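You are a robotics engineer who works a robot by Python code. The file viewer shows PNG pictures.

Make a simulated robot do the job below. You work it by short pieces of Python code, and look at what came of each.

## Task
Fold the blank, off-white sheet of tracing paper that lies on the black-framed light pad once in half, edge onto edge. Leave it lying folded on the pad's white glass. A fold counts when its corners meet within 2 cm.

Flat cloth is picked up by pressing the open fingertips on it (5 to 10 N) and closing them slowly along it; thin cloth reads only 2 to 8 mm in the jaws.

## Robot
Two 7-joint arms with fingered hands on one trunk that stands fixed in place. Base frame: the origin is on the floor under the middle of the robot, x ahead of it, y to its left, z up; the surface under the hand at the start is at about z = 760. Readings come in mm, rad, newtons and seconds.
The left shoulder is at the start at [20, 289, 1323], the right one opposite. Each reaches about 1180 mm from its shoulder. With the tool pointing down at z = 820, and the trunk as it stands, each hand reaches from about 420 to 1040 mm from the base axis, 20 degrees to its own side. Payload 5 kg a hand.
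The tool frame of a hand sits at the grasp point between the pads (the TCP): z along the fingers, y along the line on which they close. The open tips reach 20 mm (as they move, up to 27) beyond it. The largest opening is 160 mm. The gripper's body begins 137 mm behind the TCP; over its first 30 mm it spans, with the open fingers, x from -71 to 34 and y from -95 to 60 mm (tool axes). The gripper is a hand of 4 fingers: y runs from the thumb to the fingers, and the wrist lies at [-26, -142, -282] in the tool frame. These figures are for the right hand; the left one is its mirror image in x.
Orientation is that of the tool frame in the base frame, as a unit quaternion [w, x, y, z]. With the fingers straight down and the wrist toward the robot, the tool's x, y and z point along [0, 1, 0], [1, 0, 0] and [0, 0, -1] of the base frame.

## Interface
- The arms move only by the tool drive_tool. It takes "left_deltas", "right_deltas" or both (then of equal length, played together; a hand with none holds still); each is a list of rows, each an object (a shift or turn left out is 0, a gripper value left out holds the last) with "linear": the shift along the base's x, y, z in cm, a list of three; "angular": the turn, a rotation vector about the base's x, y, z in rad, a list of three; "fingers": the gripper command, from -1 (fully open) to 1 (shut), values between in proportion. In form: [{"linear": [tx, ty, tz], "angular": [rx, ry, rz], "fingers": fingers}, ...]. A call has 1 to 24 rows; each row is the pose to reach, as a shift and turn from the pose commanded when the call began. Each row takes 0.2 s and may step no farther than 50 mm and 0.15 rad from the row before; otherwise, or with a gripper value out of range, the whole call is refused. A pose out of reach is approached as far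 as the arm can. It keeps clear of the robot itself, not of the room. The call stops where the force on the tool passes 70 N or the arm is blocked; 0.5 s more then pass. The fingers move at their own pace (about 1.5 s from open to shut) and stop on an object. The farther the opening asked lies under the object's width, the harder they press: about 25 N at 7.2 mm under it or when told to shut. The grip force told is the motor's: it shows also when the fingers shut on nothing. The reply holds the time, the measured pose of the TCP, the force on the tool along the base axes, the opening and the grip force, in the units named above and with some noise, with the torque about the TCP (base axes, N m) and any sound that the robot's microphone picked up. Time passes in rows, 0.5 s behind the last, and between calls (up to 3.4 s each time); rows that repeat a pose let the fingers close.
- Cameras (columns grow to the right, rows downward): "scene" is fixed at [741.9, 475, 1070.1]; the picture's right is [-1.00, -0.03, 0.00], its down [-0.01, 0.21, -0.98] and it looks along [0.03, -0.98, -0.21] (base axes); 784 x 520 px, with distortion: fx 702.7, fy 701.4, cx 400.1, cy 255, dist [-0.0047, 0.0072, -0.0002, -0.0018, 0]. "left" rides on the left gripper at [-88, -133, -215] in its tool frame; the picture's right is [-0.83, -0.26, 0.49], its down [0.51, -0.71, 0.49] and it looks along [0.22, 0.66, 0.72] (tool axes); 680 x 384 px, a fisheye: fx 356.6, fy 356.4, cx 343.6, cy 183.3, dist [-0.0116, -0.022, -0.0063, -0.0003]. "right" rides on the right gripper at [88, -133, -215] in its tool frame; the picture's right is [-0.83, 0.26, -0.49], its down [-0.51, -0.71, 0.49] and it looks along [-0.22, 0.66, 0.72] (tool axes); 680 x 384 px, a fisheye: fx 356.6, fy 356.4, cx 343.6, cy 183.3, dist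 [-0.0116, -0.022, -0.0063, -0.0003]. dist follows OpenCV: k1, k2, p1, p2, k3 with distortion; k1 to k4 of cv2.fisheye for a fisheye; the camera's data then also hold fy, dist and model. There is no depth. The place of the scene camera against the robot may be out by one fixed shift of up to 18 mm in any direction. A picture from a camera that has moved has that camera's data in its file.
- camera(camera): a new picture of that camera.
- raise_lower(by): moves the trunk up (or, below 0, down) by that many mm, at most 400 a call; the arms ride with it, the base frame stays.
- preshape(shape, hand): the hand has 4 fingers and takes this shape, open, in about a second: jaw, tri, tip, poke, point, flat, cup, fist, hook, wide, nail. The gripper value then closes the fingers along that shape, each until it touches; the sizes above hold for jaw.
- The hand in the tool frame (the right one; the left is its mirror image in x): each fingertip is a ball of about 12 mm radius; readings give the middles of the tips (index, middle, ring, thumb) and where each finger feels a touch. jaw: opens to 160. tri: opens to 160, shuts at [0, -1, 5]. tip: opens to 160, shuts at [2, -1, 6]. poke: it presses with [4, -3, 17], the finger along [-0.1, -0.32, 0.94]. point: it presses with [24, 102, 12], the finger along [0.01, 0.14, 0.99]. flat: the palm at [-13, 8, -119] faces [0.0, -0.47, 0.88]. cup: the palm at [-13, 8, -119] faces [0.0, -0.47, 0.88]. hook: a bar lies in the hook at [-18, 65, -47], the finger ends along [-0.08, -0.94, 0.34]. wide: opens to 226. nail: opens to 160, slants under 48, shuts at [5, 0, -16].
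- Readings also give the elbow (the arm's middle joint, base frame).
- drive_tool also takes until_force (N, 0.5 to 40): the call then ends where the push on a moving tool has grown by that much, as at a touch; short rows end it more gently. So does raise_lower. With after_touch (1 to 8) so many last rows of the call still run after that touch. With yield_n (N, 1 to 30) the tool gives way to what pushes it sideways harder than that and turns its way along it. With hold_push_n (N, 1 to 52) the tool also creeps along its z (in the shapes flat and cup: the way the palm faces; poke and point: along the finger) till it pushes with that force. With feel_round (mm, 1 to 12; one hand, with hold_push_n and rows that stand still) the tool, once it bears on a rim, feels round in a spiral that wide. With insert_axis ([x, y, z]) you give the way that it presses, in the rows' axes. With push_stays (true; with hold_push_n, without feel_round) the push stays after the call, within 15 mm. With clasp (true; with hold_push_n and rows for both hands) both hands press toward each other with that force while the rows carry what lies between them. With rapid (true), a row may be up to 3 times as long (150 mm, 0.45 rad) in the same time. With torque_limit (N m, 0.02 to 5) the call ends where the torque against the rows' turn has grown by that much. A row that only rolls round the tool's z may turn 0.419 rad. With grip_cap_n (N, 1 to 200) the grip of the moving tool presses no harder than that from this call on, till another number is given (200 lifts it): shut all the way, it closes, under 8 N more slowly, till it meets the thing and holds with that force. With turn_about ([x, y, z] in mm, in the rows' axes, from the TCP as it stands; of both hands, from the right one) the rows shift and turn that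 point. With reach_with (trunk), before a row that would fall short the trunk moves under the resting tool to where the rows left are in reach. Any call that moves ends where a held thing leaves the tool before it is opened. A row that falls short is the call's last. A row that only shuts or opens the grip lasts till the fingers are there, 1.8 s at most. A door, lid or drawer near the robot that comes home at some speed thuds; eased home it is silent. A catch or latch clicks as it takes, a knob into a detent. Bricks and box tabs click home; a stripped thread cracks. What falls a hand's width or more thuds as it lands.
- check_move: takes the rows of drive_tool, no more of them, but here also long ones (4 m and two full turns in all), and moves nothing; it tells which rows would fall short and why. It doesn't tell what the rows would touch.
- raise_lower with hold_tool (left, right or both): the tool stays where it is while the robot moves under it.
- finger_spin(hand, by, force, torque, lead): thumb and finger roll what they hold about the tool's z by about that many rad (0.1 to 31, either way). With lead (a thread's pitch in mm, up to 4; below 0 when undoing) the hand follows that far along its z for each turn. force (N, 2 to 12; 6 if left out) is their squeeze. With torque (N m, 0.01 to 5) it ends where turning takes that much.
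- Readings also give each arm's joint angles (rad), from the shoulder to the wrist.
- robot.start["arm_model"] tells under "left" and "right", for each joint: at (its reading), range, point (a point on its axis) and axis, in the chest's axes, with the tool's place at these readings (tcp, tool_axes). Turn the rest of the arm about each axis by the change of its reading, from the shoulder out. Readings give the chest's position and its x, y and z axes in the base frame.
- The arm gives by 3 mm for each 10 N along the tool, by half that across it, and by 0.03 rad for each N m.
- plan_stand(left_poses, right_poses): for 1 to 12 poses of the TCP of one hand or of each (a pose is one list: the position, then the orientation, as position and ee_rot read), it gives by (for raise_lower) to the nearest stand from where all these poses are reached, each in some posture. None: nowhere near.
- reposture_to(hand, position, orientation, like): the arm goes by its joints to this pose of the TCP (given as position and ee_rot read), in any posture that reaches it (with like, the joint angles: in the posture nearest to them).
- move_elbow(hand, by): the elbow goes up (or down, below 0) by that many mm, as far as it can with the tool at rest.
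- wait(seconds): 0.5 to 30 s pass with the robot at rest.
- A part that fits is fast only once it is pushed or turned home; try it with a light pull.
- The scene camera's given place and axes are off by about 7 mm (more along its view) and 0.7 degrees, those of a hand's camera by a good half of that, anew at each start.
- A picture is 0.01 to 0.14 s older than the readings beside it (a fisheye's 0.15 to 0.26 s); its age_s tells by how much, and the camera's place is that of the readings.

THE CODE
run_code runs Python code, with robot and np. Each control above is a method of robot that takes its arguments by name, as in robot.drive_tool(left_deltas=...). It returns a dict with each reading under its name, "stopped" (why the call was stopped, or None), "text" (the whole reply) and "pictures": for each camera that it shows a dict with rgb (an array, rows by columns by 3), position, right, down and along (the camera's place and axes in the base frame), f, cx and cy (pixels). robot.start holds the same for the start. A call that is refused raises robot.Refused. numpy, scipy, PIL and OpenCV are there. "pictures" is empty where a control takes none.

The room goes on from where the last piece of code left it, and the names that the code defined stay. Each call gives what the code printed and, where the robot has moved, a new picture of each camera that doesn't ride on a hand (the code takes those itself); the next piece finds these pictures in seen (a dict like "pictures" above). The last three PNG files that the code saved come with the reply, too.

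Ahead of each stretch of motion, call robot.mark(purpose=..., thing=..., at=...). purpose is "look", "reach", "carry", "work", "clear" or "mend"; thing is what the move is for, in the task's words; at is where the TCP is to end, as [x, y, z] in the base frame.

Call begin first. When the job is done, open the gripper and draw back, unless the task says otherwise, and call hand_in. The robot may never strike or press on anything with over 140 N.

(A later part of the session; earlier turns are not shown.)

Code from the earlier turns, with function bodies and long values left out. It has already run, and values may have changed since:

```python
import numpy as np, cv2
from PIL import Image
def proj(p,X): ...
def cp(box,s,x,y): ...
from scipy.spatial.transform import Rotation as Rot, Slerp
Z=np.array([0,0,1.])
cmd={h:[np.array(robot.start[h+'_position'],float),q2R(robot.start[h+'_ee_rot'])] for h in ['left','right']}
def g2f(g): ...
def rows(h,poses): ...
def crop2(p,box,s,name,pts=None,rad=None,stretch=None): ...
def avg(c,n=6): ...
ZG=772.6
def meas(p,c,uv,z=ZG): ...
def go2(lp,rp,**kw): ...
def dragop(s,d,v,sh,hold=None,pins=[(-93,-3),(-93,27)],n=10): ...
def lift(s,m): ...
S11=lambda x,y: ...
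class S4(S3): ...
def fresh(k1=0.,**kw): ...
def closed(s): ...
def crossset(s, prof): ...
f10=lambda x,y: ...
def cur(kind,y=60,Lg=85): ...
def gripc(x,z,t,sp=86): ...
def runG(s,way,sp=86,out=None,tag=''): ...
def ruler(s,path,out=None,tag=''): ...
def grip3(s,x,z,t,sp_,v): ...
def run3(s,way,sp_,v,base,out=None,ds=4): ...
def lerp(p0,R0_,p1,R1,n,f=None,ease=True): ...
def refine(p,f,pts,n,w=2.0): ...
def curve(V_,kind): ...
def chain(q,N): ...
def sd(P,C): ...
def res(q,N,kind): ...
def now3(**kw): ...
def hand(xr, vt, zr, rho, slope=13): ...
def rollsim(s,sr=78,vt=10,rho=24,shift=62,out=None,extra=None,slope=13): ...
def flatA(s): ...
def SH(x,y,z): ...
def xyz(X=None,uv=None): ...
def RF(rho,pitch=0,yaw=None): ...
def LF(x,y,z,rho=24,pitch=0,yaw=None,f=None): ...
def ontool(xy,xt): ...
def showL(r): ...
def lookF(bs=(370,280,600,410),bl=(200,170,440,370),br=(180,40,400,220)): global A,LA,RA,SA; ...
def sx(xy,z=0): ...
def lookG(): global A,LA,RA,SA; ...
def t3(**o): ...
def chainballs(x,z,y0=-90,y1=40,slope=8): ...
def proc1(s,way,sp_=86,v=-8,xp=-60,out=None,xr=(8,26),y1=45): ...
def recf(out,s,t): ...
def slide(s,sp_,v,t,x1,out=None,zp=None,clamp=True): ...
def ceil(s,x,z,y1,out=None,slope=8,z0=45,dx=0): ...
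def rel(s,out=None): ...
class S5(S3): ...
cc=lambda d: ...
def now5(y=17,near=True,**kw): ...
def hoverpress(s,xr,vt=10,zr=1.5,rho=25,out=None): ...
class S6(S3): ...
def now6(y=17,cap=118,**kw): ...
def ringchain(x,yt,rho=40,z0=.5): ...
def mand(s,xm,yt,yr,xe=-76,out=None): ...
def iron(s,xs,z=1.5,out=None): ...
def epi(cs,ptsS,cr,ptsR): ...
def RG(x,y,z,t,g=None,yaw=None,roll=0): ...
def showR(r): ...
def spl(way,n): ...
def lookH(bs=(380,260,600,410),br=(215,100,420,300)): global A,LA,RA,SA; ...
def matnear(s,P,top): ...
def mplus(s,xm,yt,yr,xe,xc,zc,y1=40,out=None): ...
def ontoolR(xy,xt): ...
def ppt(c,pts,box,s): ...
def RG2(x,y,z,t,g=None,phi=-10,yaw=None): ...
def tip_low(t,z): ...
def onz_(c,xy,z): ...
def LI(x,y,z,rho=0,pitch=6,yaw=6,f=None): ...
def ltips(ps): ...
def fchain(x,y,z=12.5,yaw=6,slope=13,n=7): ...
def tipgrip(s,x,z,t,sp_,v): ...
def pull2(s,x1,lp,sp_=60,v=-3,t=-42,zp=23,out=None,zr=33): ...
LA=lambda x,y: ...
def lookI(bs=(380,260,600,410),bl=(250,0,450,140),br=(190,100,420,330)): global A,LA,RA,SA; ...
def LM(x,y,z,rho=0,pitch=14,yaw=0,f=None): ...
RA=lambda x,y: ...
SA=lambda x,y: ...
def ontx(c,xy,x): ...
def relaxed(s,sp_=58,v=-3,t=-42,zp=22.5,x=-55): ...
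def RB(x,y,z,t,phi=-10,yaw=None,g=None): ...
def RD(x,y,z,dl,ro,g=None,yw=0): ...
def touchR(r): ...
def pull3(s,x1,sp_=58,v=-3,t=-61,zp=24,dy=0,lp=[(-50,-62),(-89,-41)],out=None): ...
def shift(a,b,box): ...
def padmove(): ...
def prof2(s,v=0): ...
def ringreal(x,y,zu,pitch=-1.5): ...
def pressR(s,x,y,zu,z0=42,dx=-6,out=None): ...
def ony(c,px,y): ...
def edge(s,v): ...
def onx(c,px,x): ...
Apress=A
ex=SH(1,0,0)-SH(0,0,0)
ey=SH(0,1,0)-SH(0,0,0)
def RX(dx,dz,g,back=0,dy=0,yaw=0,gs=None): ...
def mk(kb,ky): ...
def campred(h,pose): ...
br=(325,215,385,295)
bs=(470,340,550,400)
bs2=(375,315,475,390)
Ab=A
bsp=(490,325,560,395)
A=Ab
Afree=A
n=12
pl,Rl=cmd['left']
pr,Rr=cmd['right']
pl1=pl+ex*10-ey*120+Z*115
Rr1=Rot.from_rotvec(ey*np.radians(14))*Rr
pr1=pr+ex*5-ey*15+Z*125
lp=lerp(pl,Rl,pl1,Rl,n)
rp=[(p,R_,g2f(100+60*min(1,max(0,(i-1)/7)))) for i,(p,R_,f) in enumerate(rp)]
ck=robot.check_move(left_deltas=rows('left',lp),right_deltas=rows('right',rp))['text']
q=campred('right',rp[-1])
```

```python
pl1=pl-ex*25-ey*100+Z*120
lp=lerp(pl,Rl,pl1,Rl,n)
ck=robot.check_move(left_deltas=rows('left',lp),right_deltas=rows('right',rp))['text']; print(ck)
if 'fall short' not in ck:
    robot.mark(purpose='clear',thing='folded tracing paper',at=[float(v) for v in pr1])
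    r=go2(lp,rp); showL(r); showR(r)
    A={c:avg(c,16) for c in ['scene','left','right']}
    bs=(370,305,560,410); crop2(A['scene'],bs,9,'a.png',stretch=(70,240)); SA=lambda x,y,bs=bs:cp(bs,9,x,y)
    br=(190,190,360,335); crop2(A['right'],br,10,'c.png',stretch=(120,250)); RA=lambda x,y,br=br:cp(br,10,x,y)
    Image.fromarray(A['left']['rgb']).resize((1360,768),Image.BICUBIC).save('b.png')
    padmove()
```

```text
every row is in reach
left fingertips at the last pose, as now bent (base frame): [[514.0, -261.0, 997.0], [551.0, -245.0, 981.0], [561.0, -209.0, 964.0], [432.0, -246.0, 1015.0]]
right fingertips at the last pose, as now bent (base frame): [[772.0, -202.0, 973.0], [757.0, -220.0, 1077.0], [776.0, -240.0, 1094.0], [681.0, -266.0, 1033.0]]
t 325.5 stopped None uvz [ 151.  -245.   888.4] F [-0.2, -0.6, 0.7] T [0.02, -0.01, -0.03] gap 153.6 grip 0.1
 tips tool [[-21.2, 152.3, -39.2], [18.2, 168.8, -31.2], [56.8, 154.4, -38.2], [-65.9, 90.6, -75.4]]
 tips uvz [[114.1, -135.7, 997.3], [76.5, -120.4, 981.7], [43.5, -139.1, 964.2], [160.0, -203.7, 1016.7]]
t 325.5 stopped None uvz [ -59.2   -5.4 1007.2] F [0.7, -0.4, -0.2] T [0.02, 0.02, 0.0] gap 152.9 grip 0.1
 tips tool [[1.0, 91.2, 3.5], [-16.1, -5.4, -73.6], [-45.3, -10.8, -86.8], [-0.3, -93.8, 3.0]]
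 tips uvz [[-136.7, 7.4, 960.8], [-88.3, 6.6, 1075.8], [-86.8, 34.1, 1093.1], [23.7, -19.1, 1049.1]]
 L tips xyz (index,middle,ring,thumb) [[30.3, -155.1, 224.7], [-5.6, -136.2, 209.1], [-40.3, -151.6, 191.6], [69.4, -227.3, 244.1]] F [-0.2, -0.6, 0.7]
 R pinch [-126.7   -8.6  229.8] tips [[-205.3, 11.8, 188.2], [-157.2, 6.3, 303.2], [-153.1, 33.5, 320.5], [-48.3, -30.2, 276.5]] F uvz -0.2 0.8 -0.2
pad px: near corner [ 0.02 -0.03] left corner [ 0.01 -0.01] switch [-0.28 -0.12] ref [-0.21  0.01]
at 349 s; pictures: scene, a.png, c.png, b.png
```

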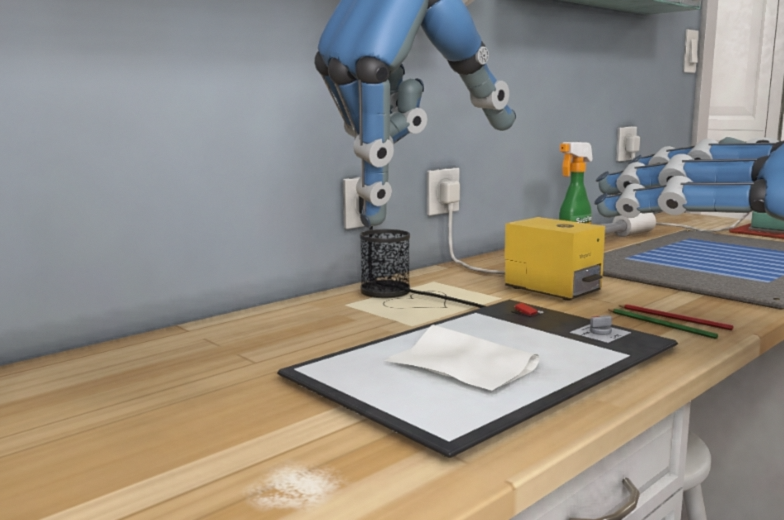

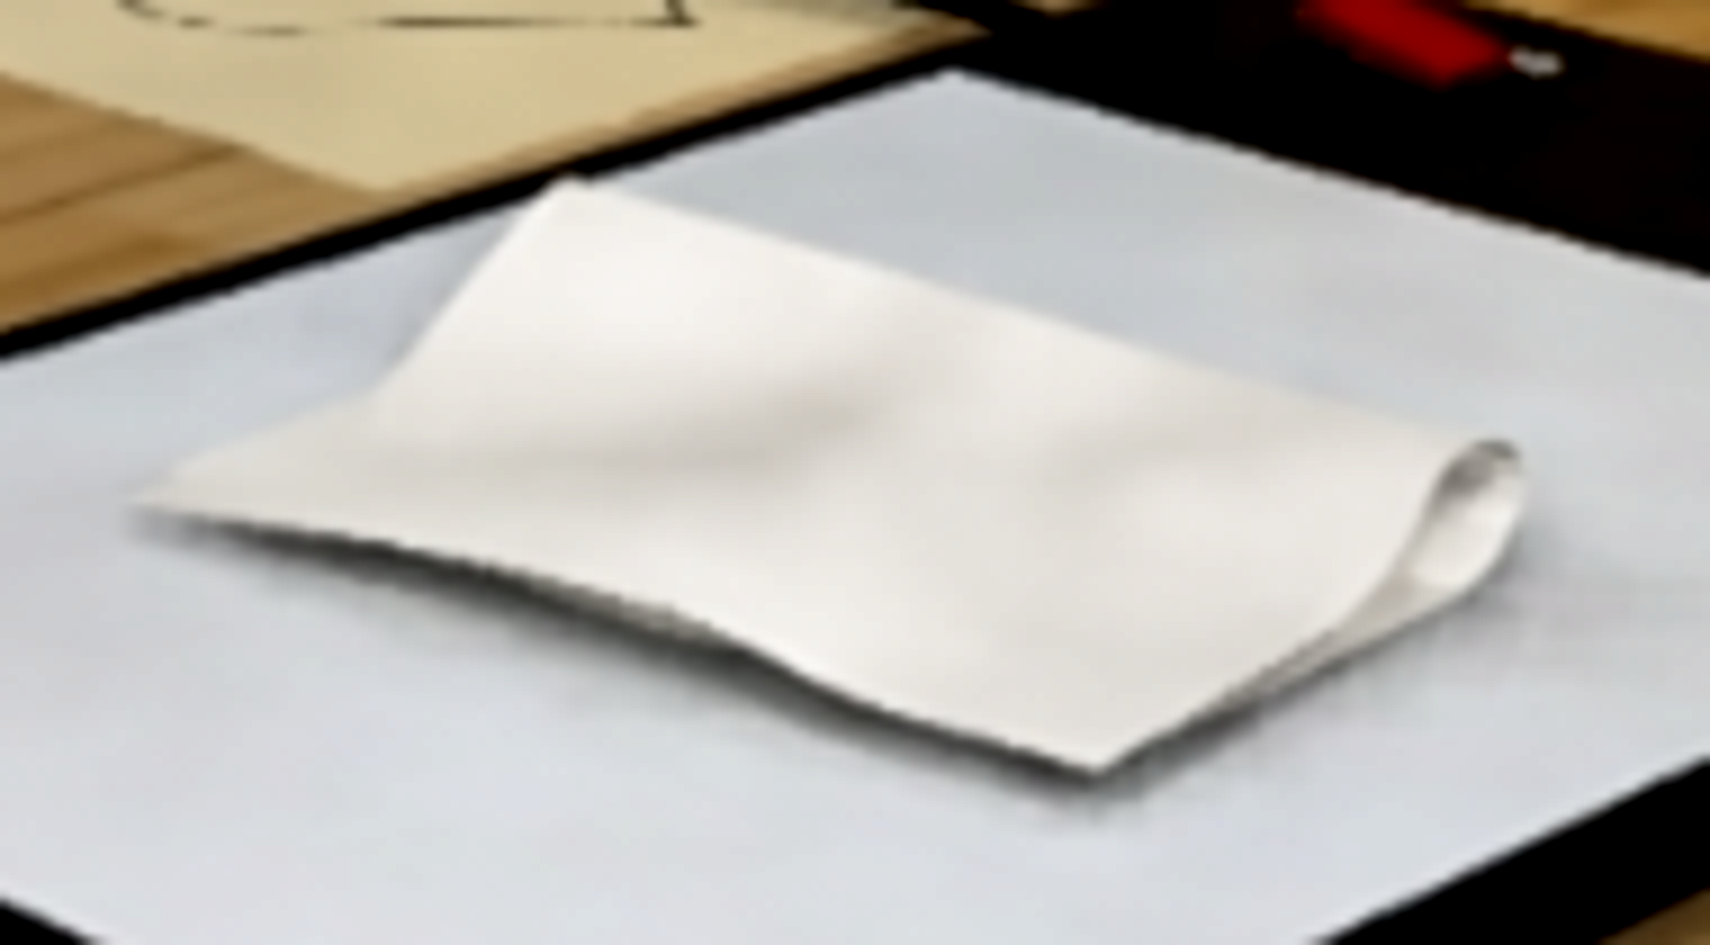

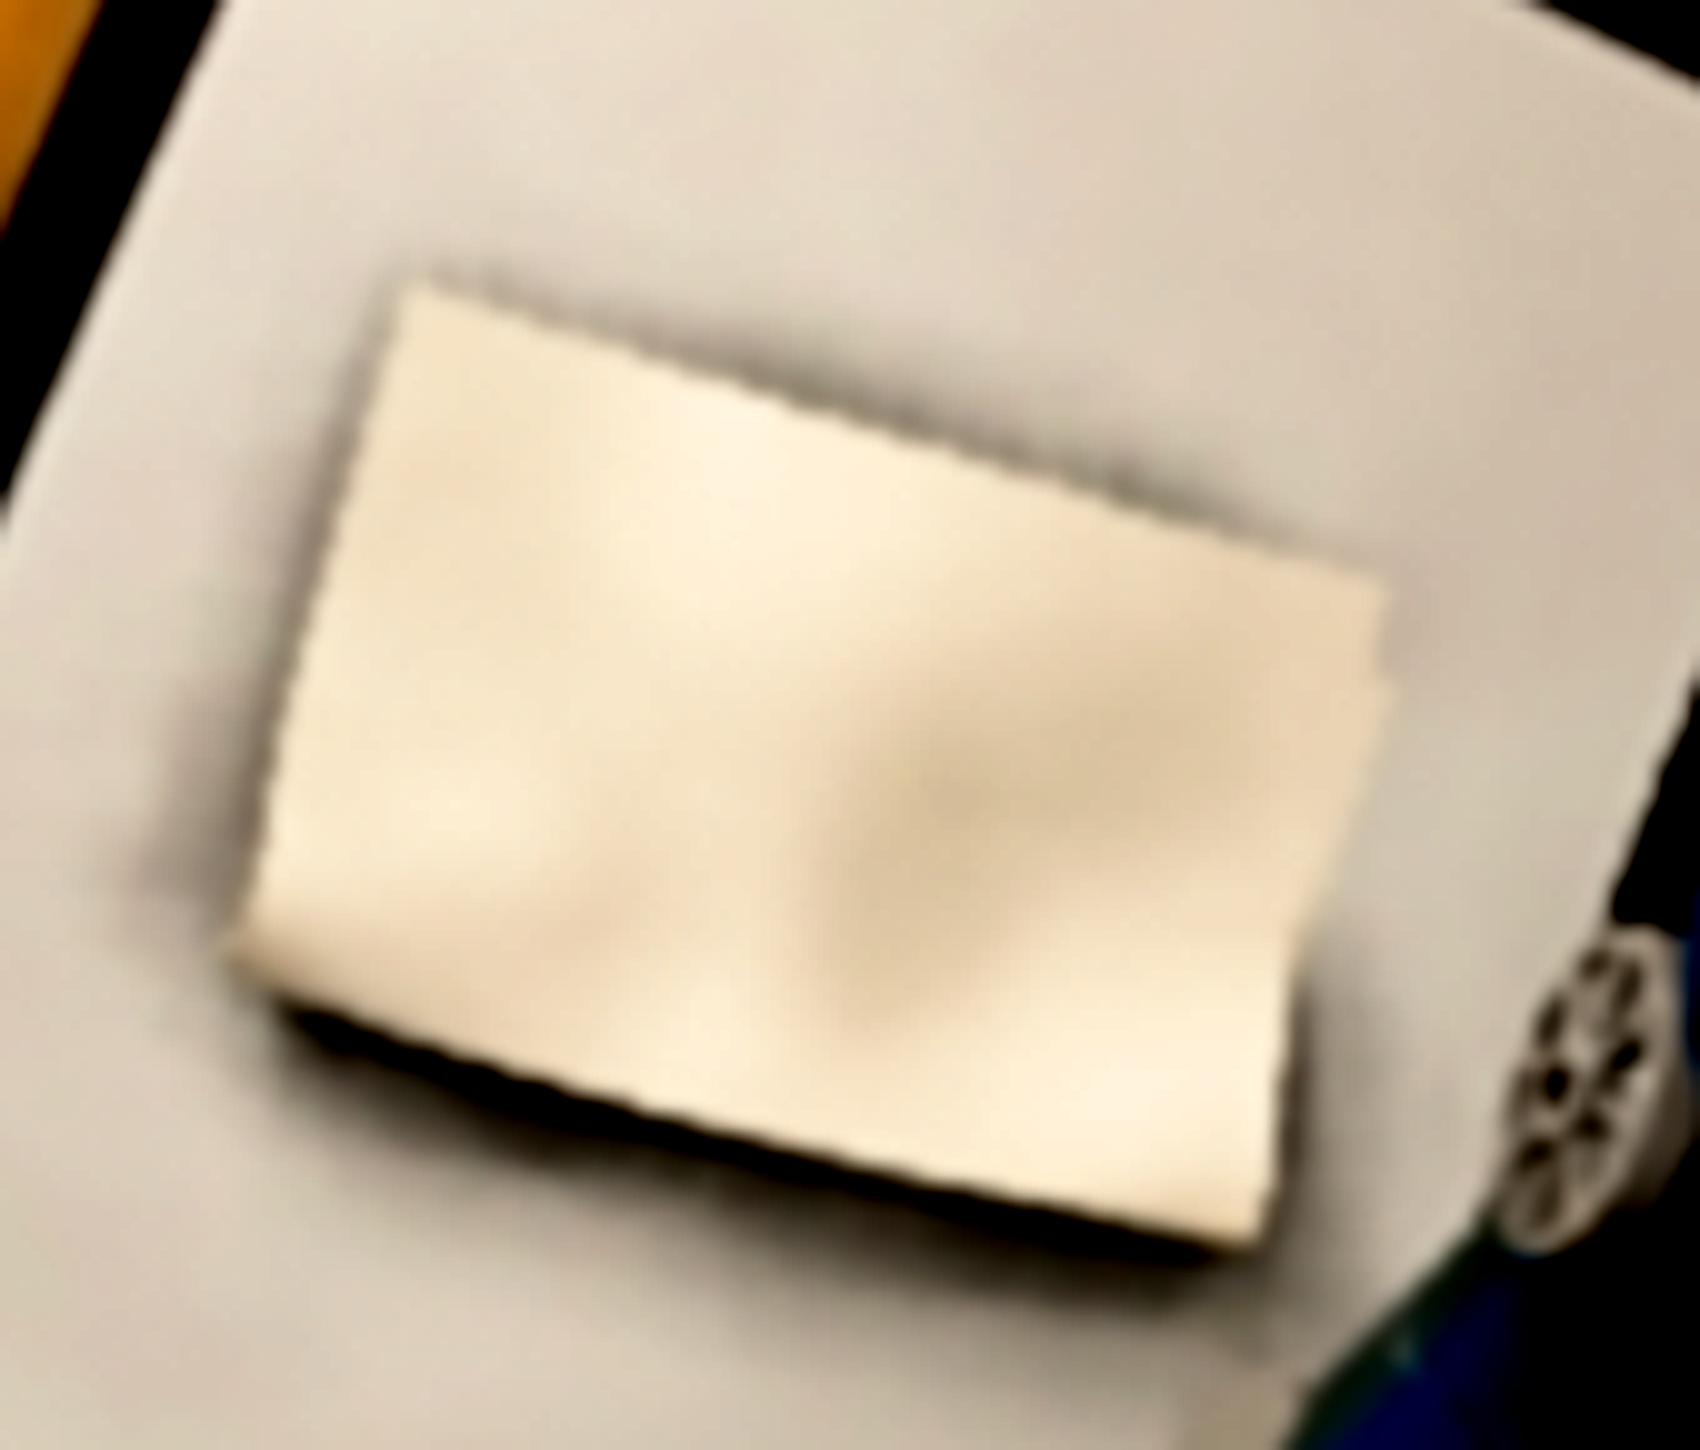

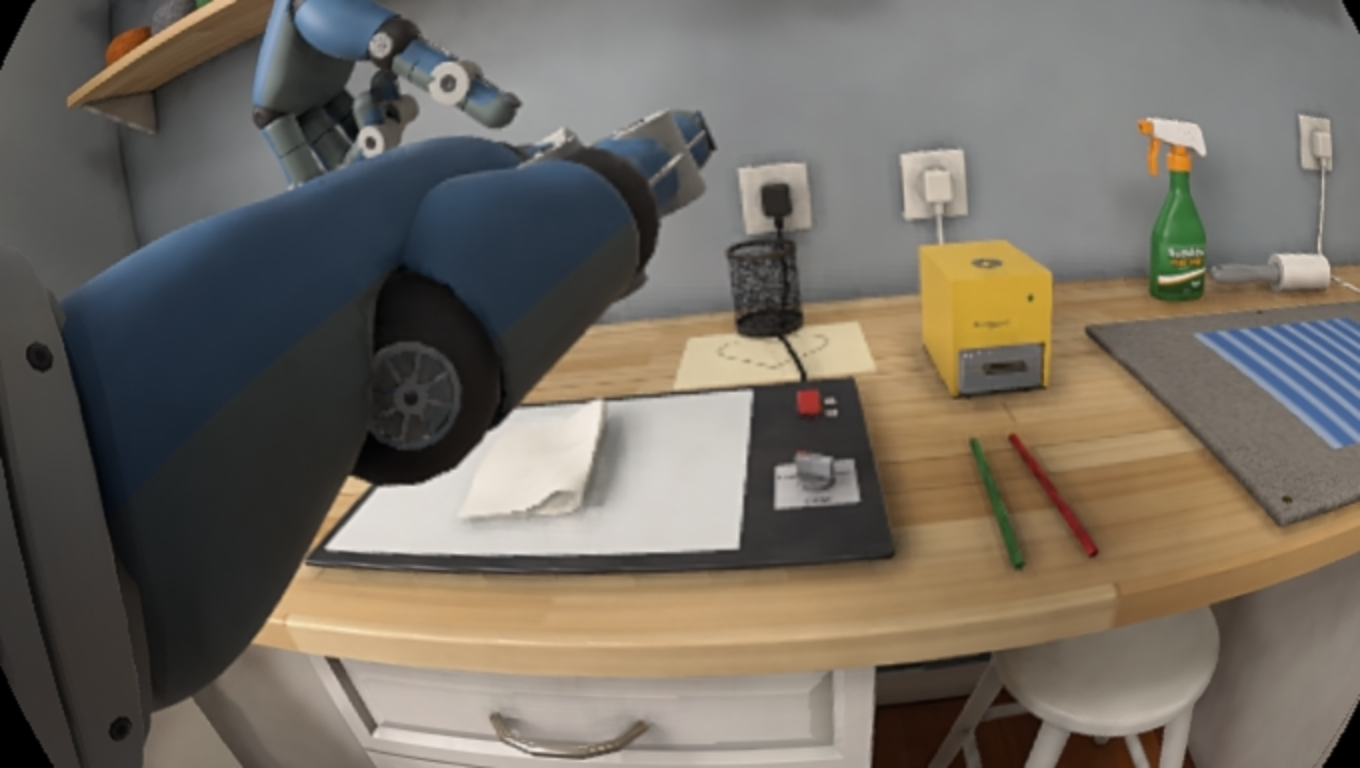

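```python
bl=(222,232,302,272); crop2(A['left'],bl,20,'b.png',stretch=(110,225)); LA=lambda x,y,bl=bl:cp(bl,20,x,y)
print('flap near',t3(scene=(1098,770),right=(412,275)))
print('flap far',t3(scene=(135,497),right=(1392,585)))
print('bottom far',onz_('right',(1400,680),0))
print('fold far end',t3(scene=(568,176),right=(1262,1235)))
print('drift px',shift(Afree['scene'],A['scene'],(475,375,505,397)),shift(Afree['scene'],A['scene'],(520,345,548,380)))
s0=robot.start['pictures']['scene']['rgb']
Image.fromarray(np.vstack([s0[130:470,260:784],A['scene']['rgb'][130:470,260:784]])).resize((1310,1700),Image.BICUBIC).save('a.png')
```

```text
flap near (array([-130.2,  -77.4,    6.4]), [0.2, 0.2])
flap far (array([-128.5,   69.4,    2.9]), [0.2, 0.2])
bottom far [-115.5   76.     0. ]
fold far end (array([-35. ,  71.4,  21.5]), [0.7, 0.7])
drift px [-0.04  0.04] [-0.6   0.33]
at 349 s; pictures: b.png, a.png
```

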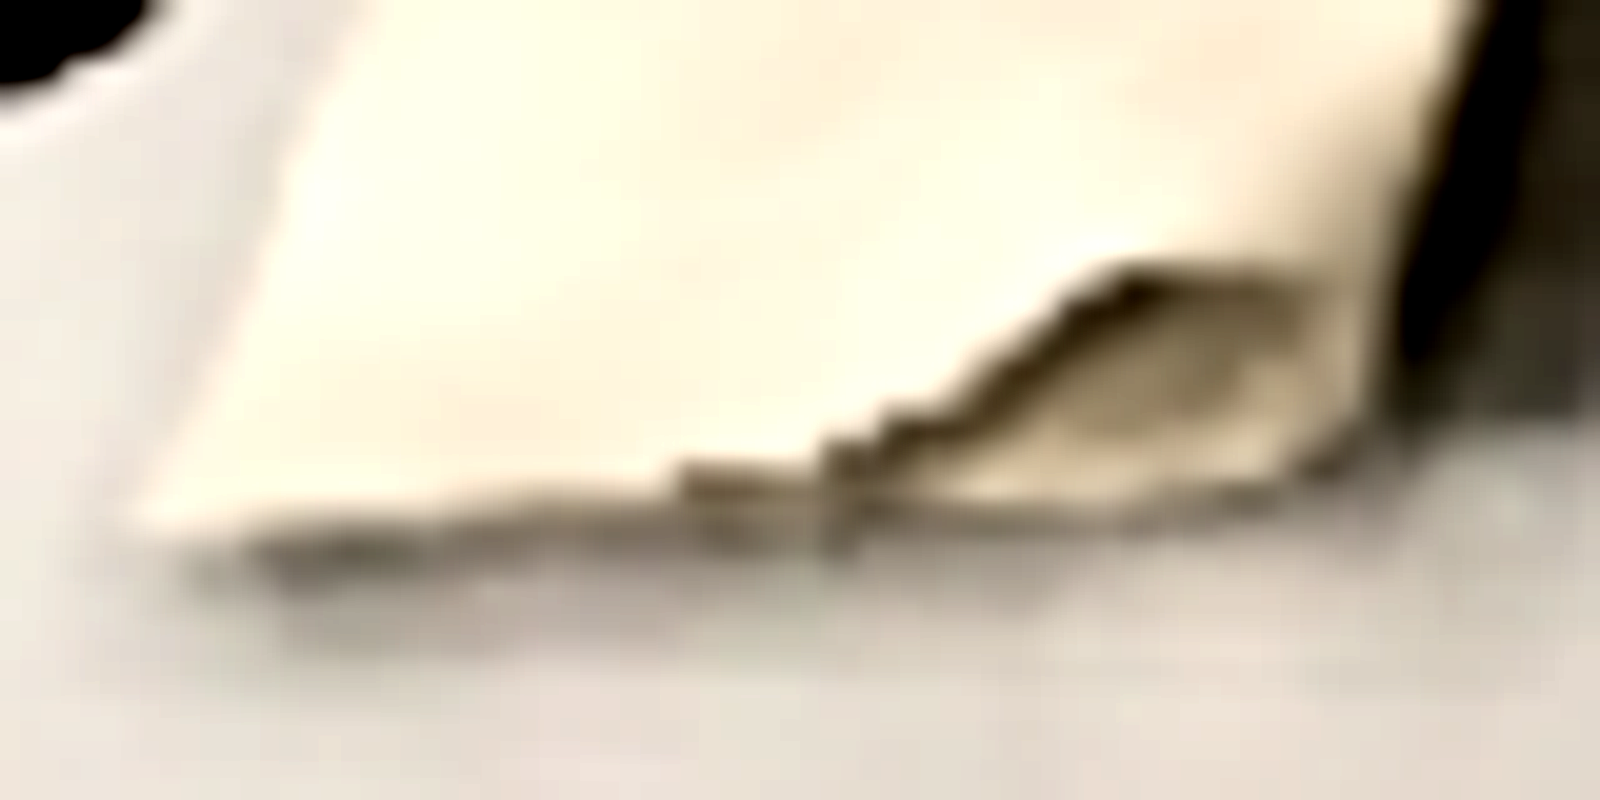

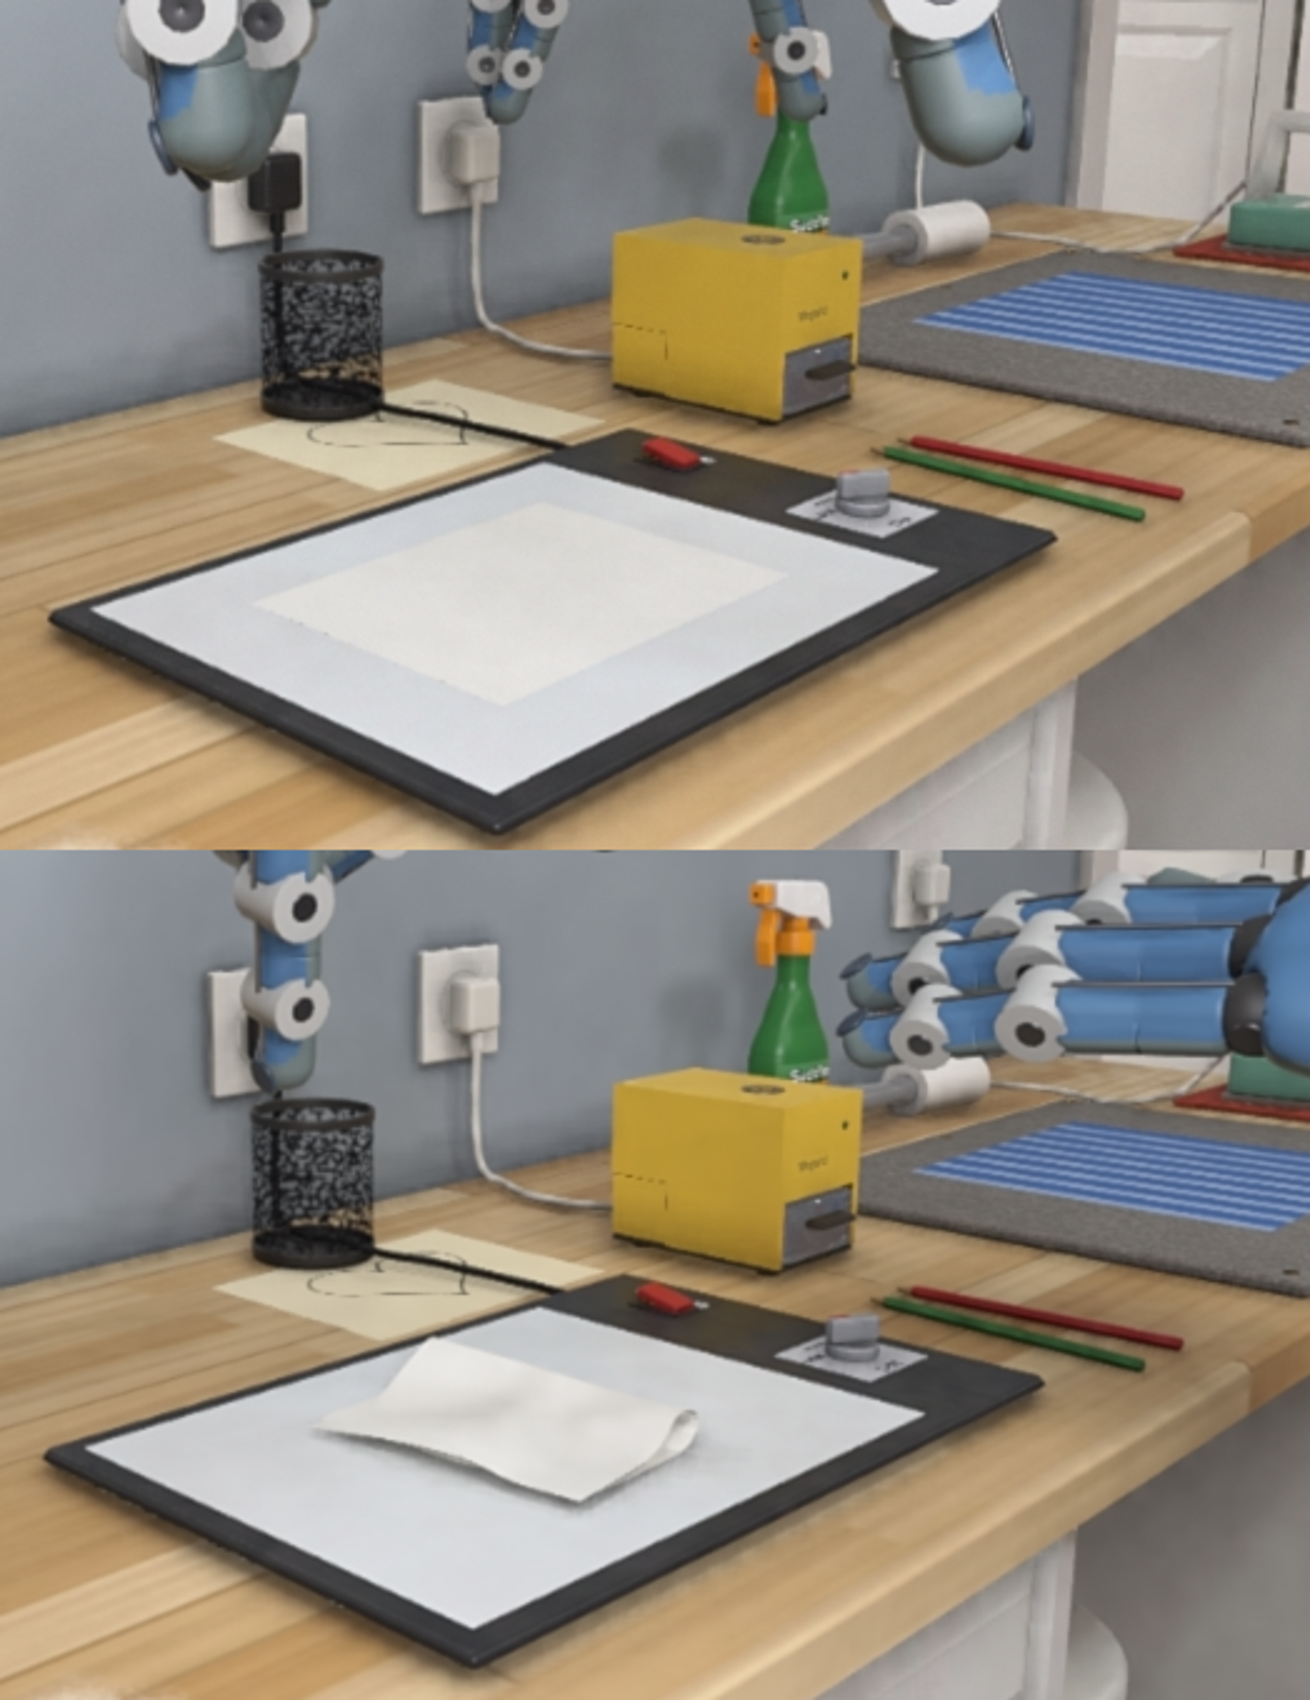

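```python
bs2=(375,315,475,390)
print('lower free edge',[xyz(meas(Afree['scene'],'scene',cp(bs2,16,*q),ZG+z)).tolist() for q in [(900,892),(1050,945),(1170,985)] for z in (0.5,2)])
print('left cam: flap near',t3(left=(128,530),right=(412,275)),t3(left=(128,530),scene=(1098,770)))
print('lower near edge (left cam)',[onz_('left',q,0.5).tolist() for q in [(720,512),(900,505),(1120,505)]])
print('flap edge profile (left cam)',[ony('left',LA(*q),-76).tolist() for q in [(128,530),(400,520),(700,468),(850,440),(950,400),(1120,265),(1300,268),(1365,340),(1360,410),(1280,480),(1120,505)]])
```

```text
lower free edge [[-115.5, 12.2, 0.5], [-118.4, 9.9, 2.0], [-116.5, -1.6, 0.5], [-119.5, -3.9, 2.0], [-117.1, -12.2, 0.5], [-120.1, -14.5, 2.0]]
left cam: flap near (array([-128.5,  -76.8,    8.6]), [1.9, 1.9]) (array([-127.8,  -75. ,    6.4]), [1.4, 1.4])
lower near edge (left cam) [[-84.9, -67.1, 0.5], [-70.8, -68.4, 0.5], [-53.7, -71.3, 0.5]]
flap edge profile (left cam) [[-126.8, -76.0, 8.7], [-105.6, -76.0, 7.6], [-81.9, -76.0, 9.7], [-70.4, -76.0, 10.8], [-62.2, -76.0, 13.3], [-47.5, -76.0, 22.7], [-35.1, -76.0, 21.0], [-31.9, -76.0, 14.7], [-33.5, -76.0, 9.1], [-40.3, -76.0, 4.1], [-52.2, -76.0, 3.4]]
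at 349 s; pictures: none, as the robot has not moved
```

Request:
hand_in()

```text
Handed in.
```

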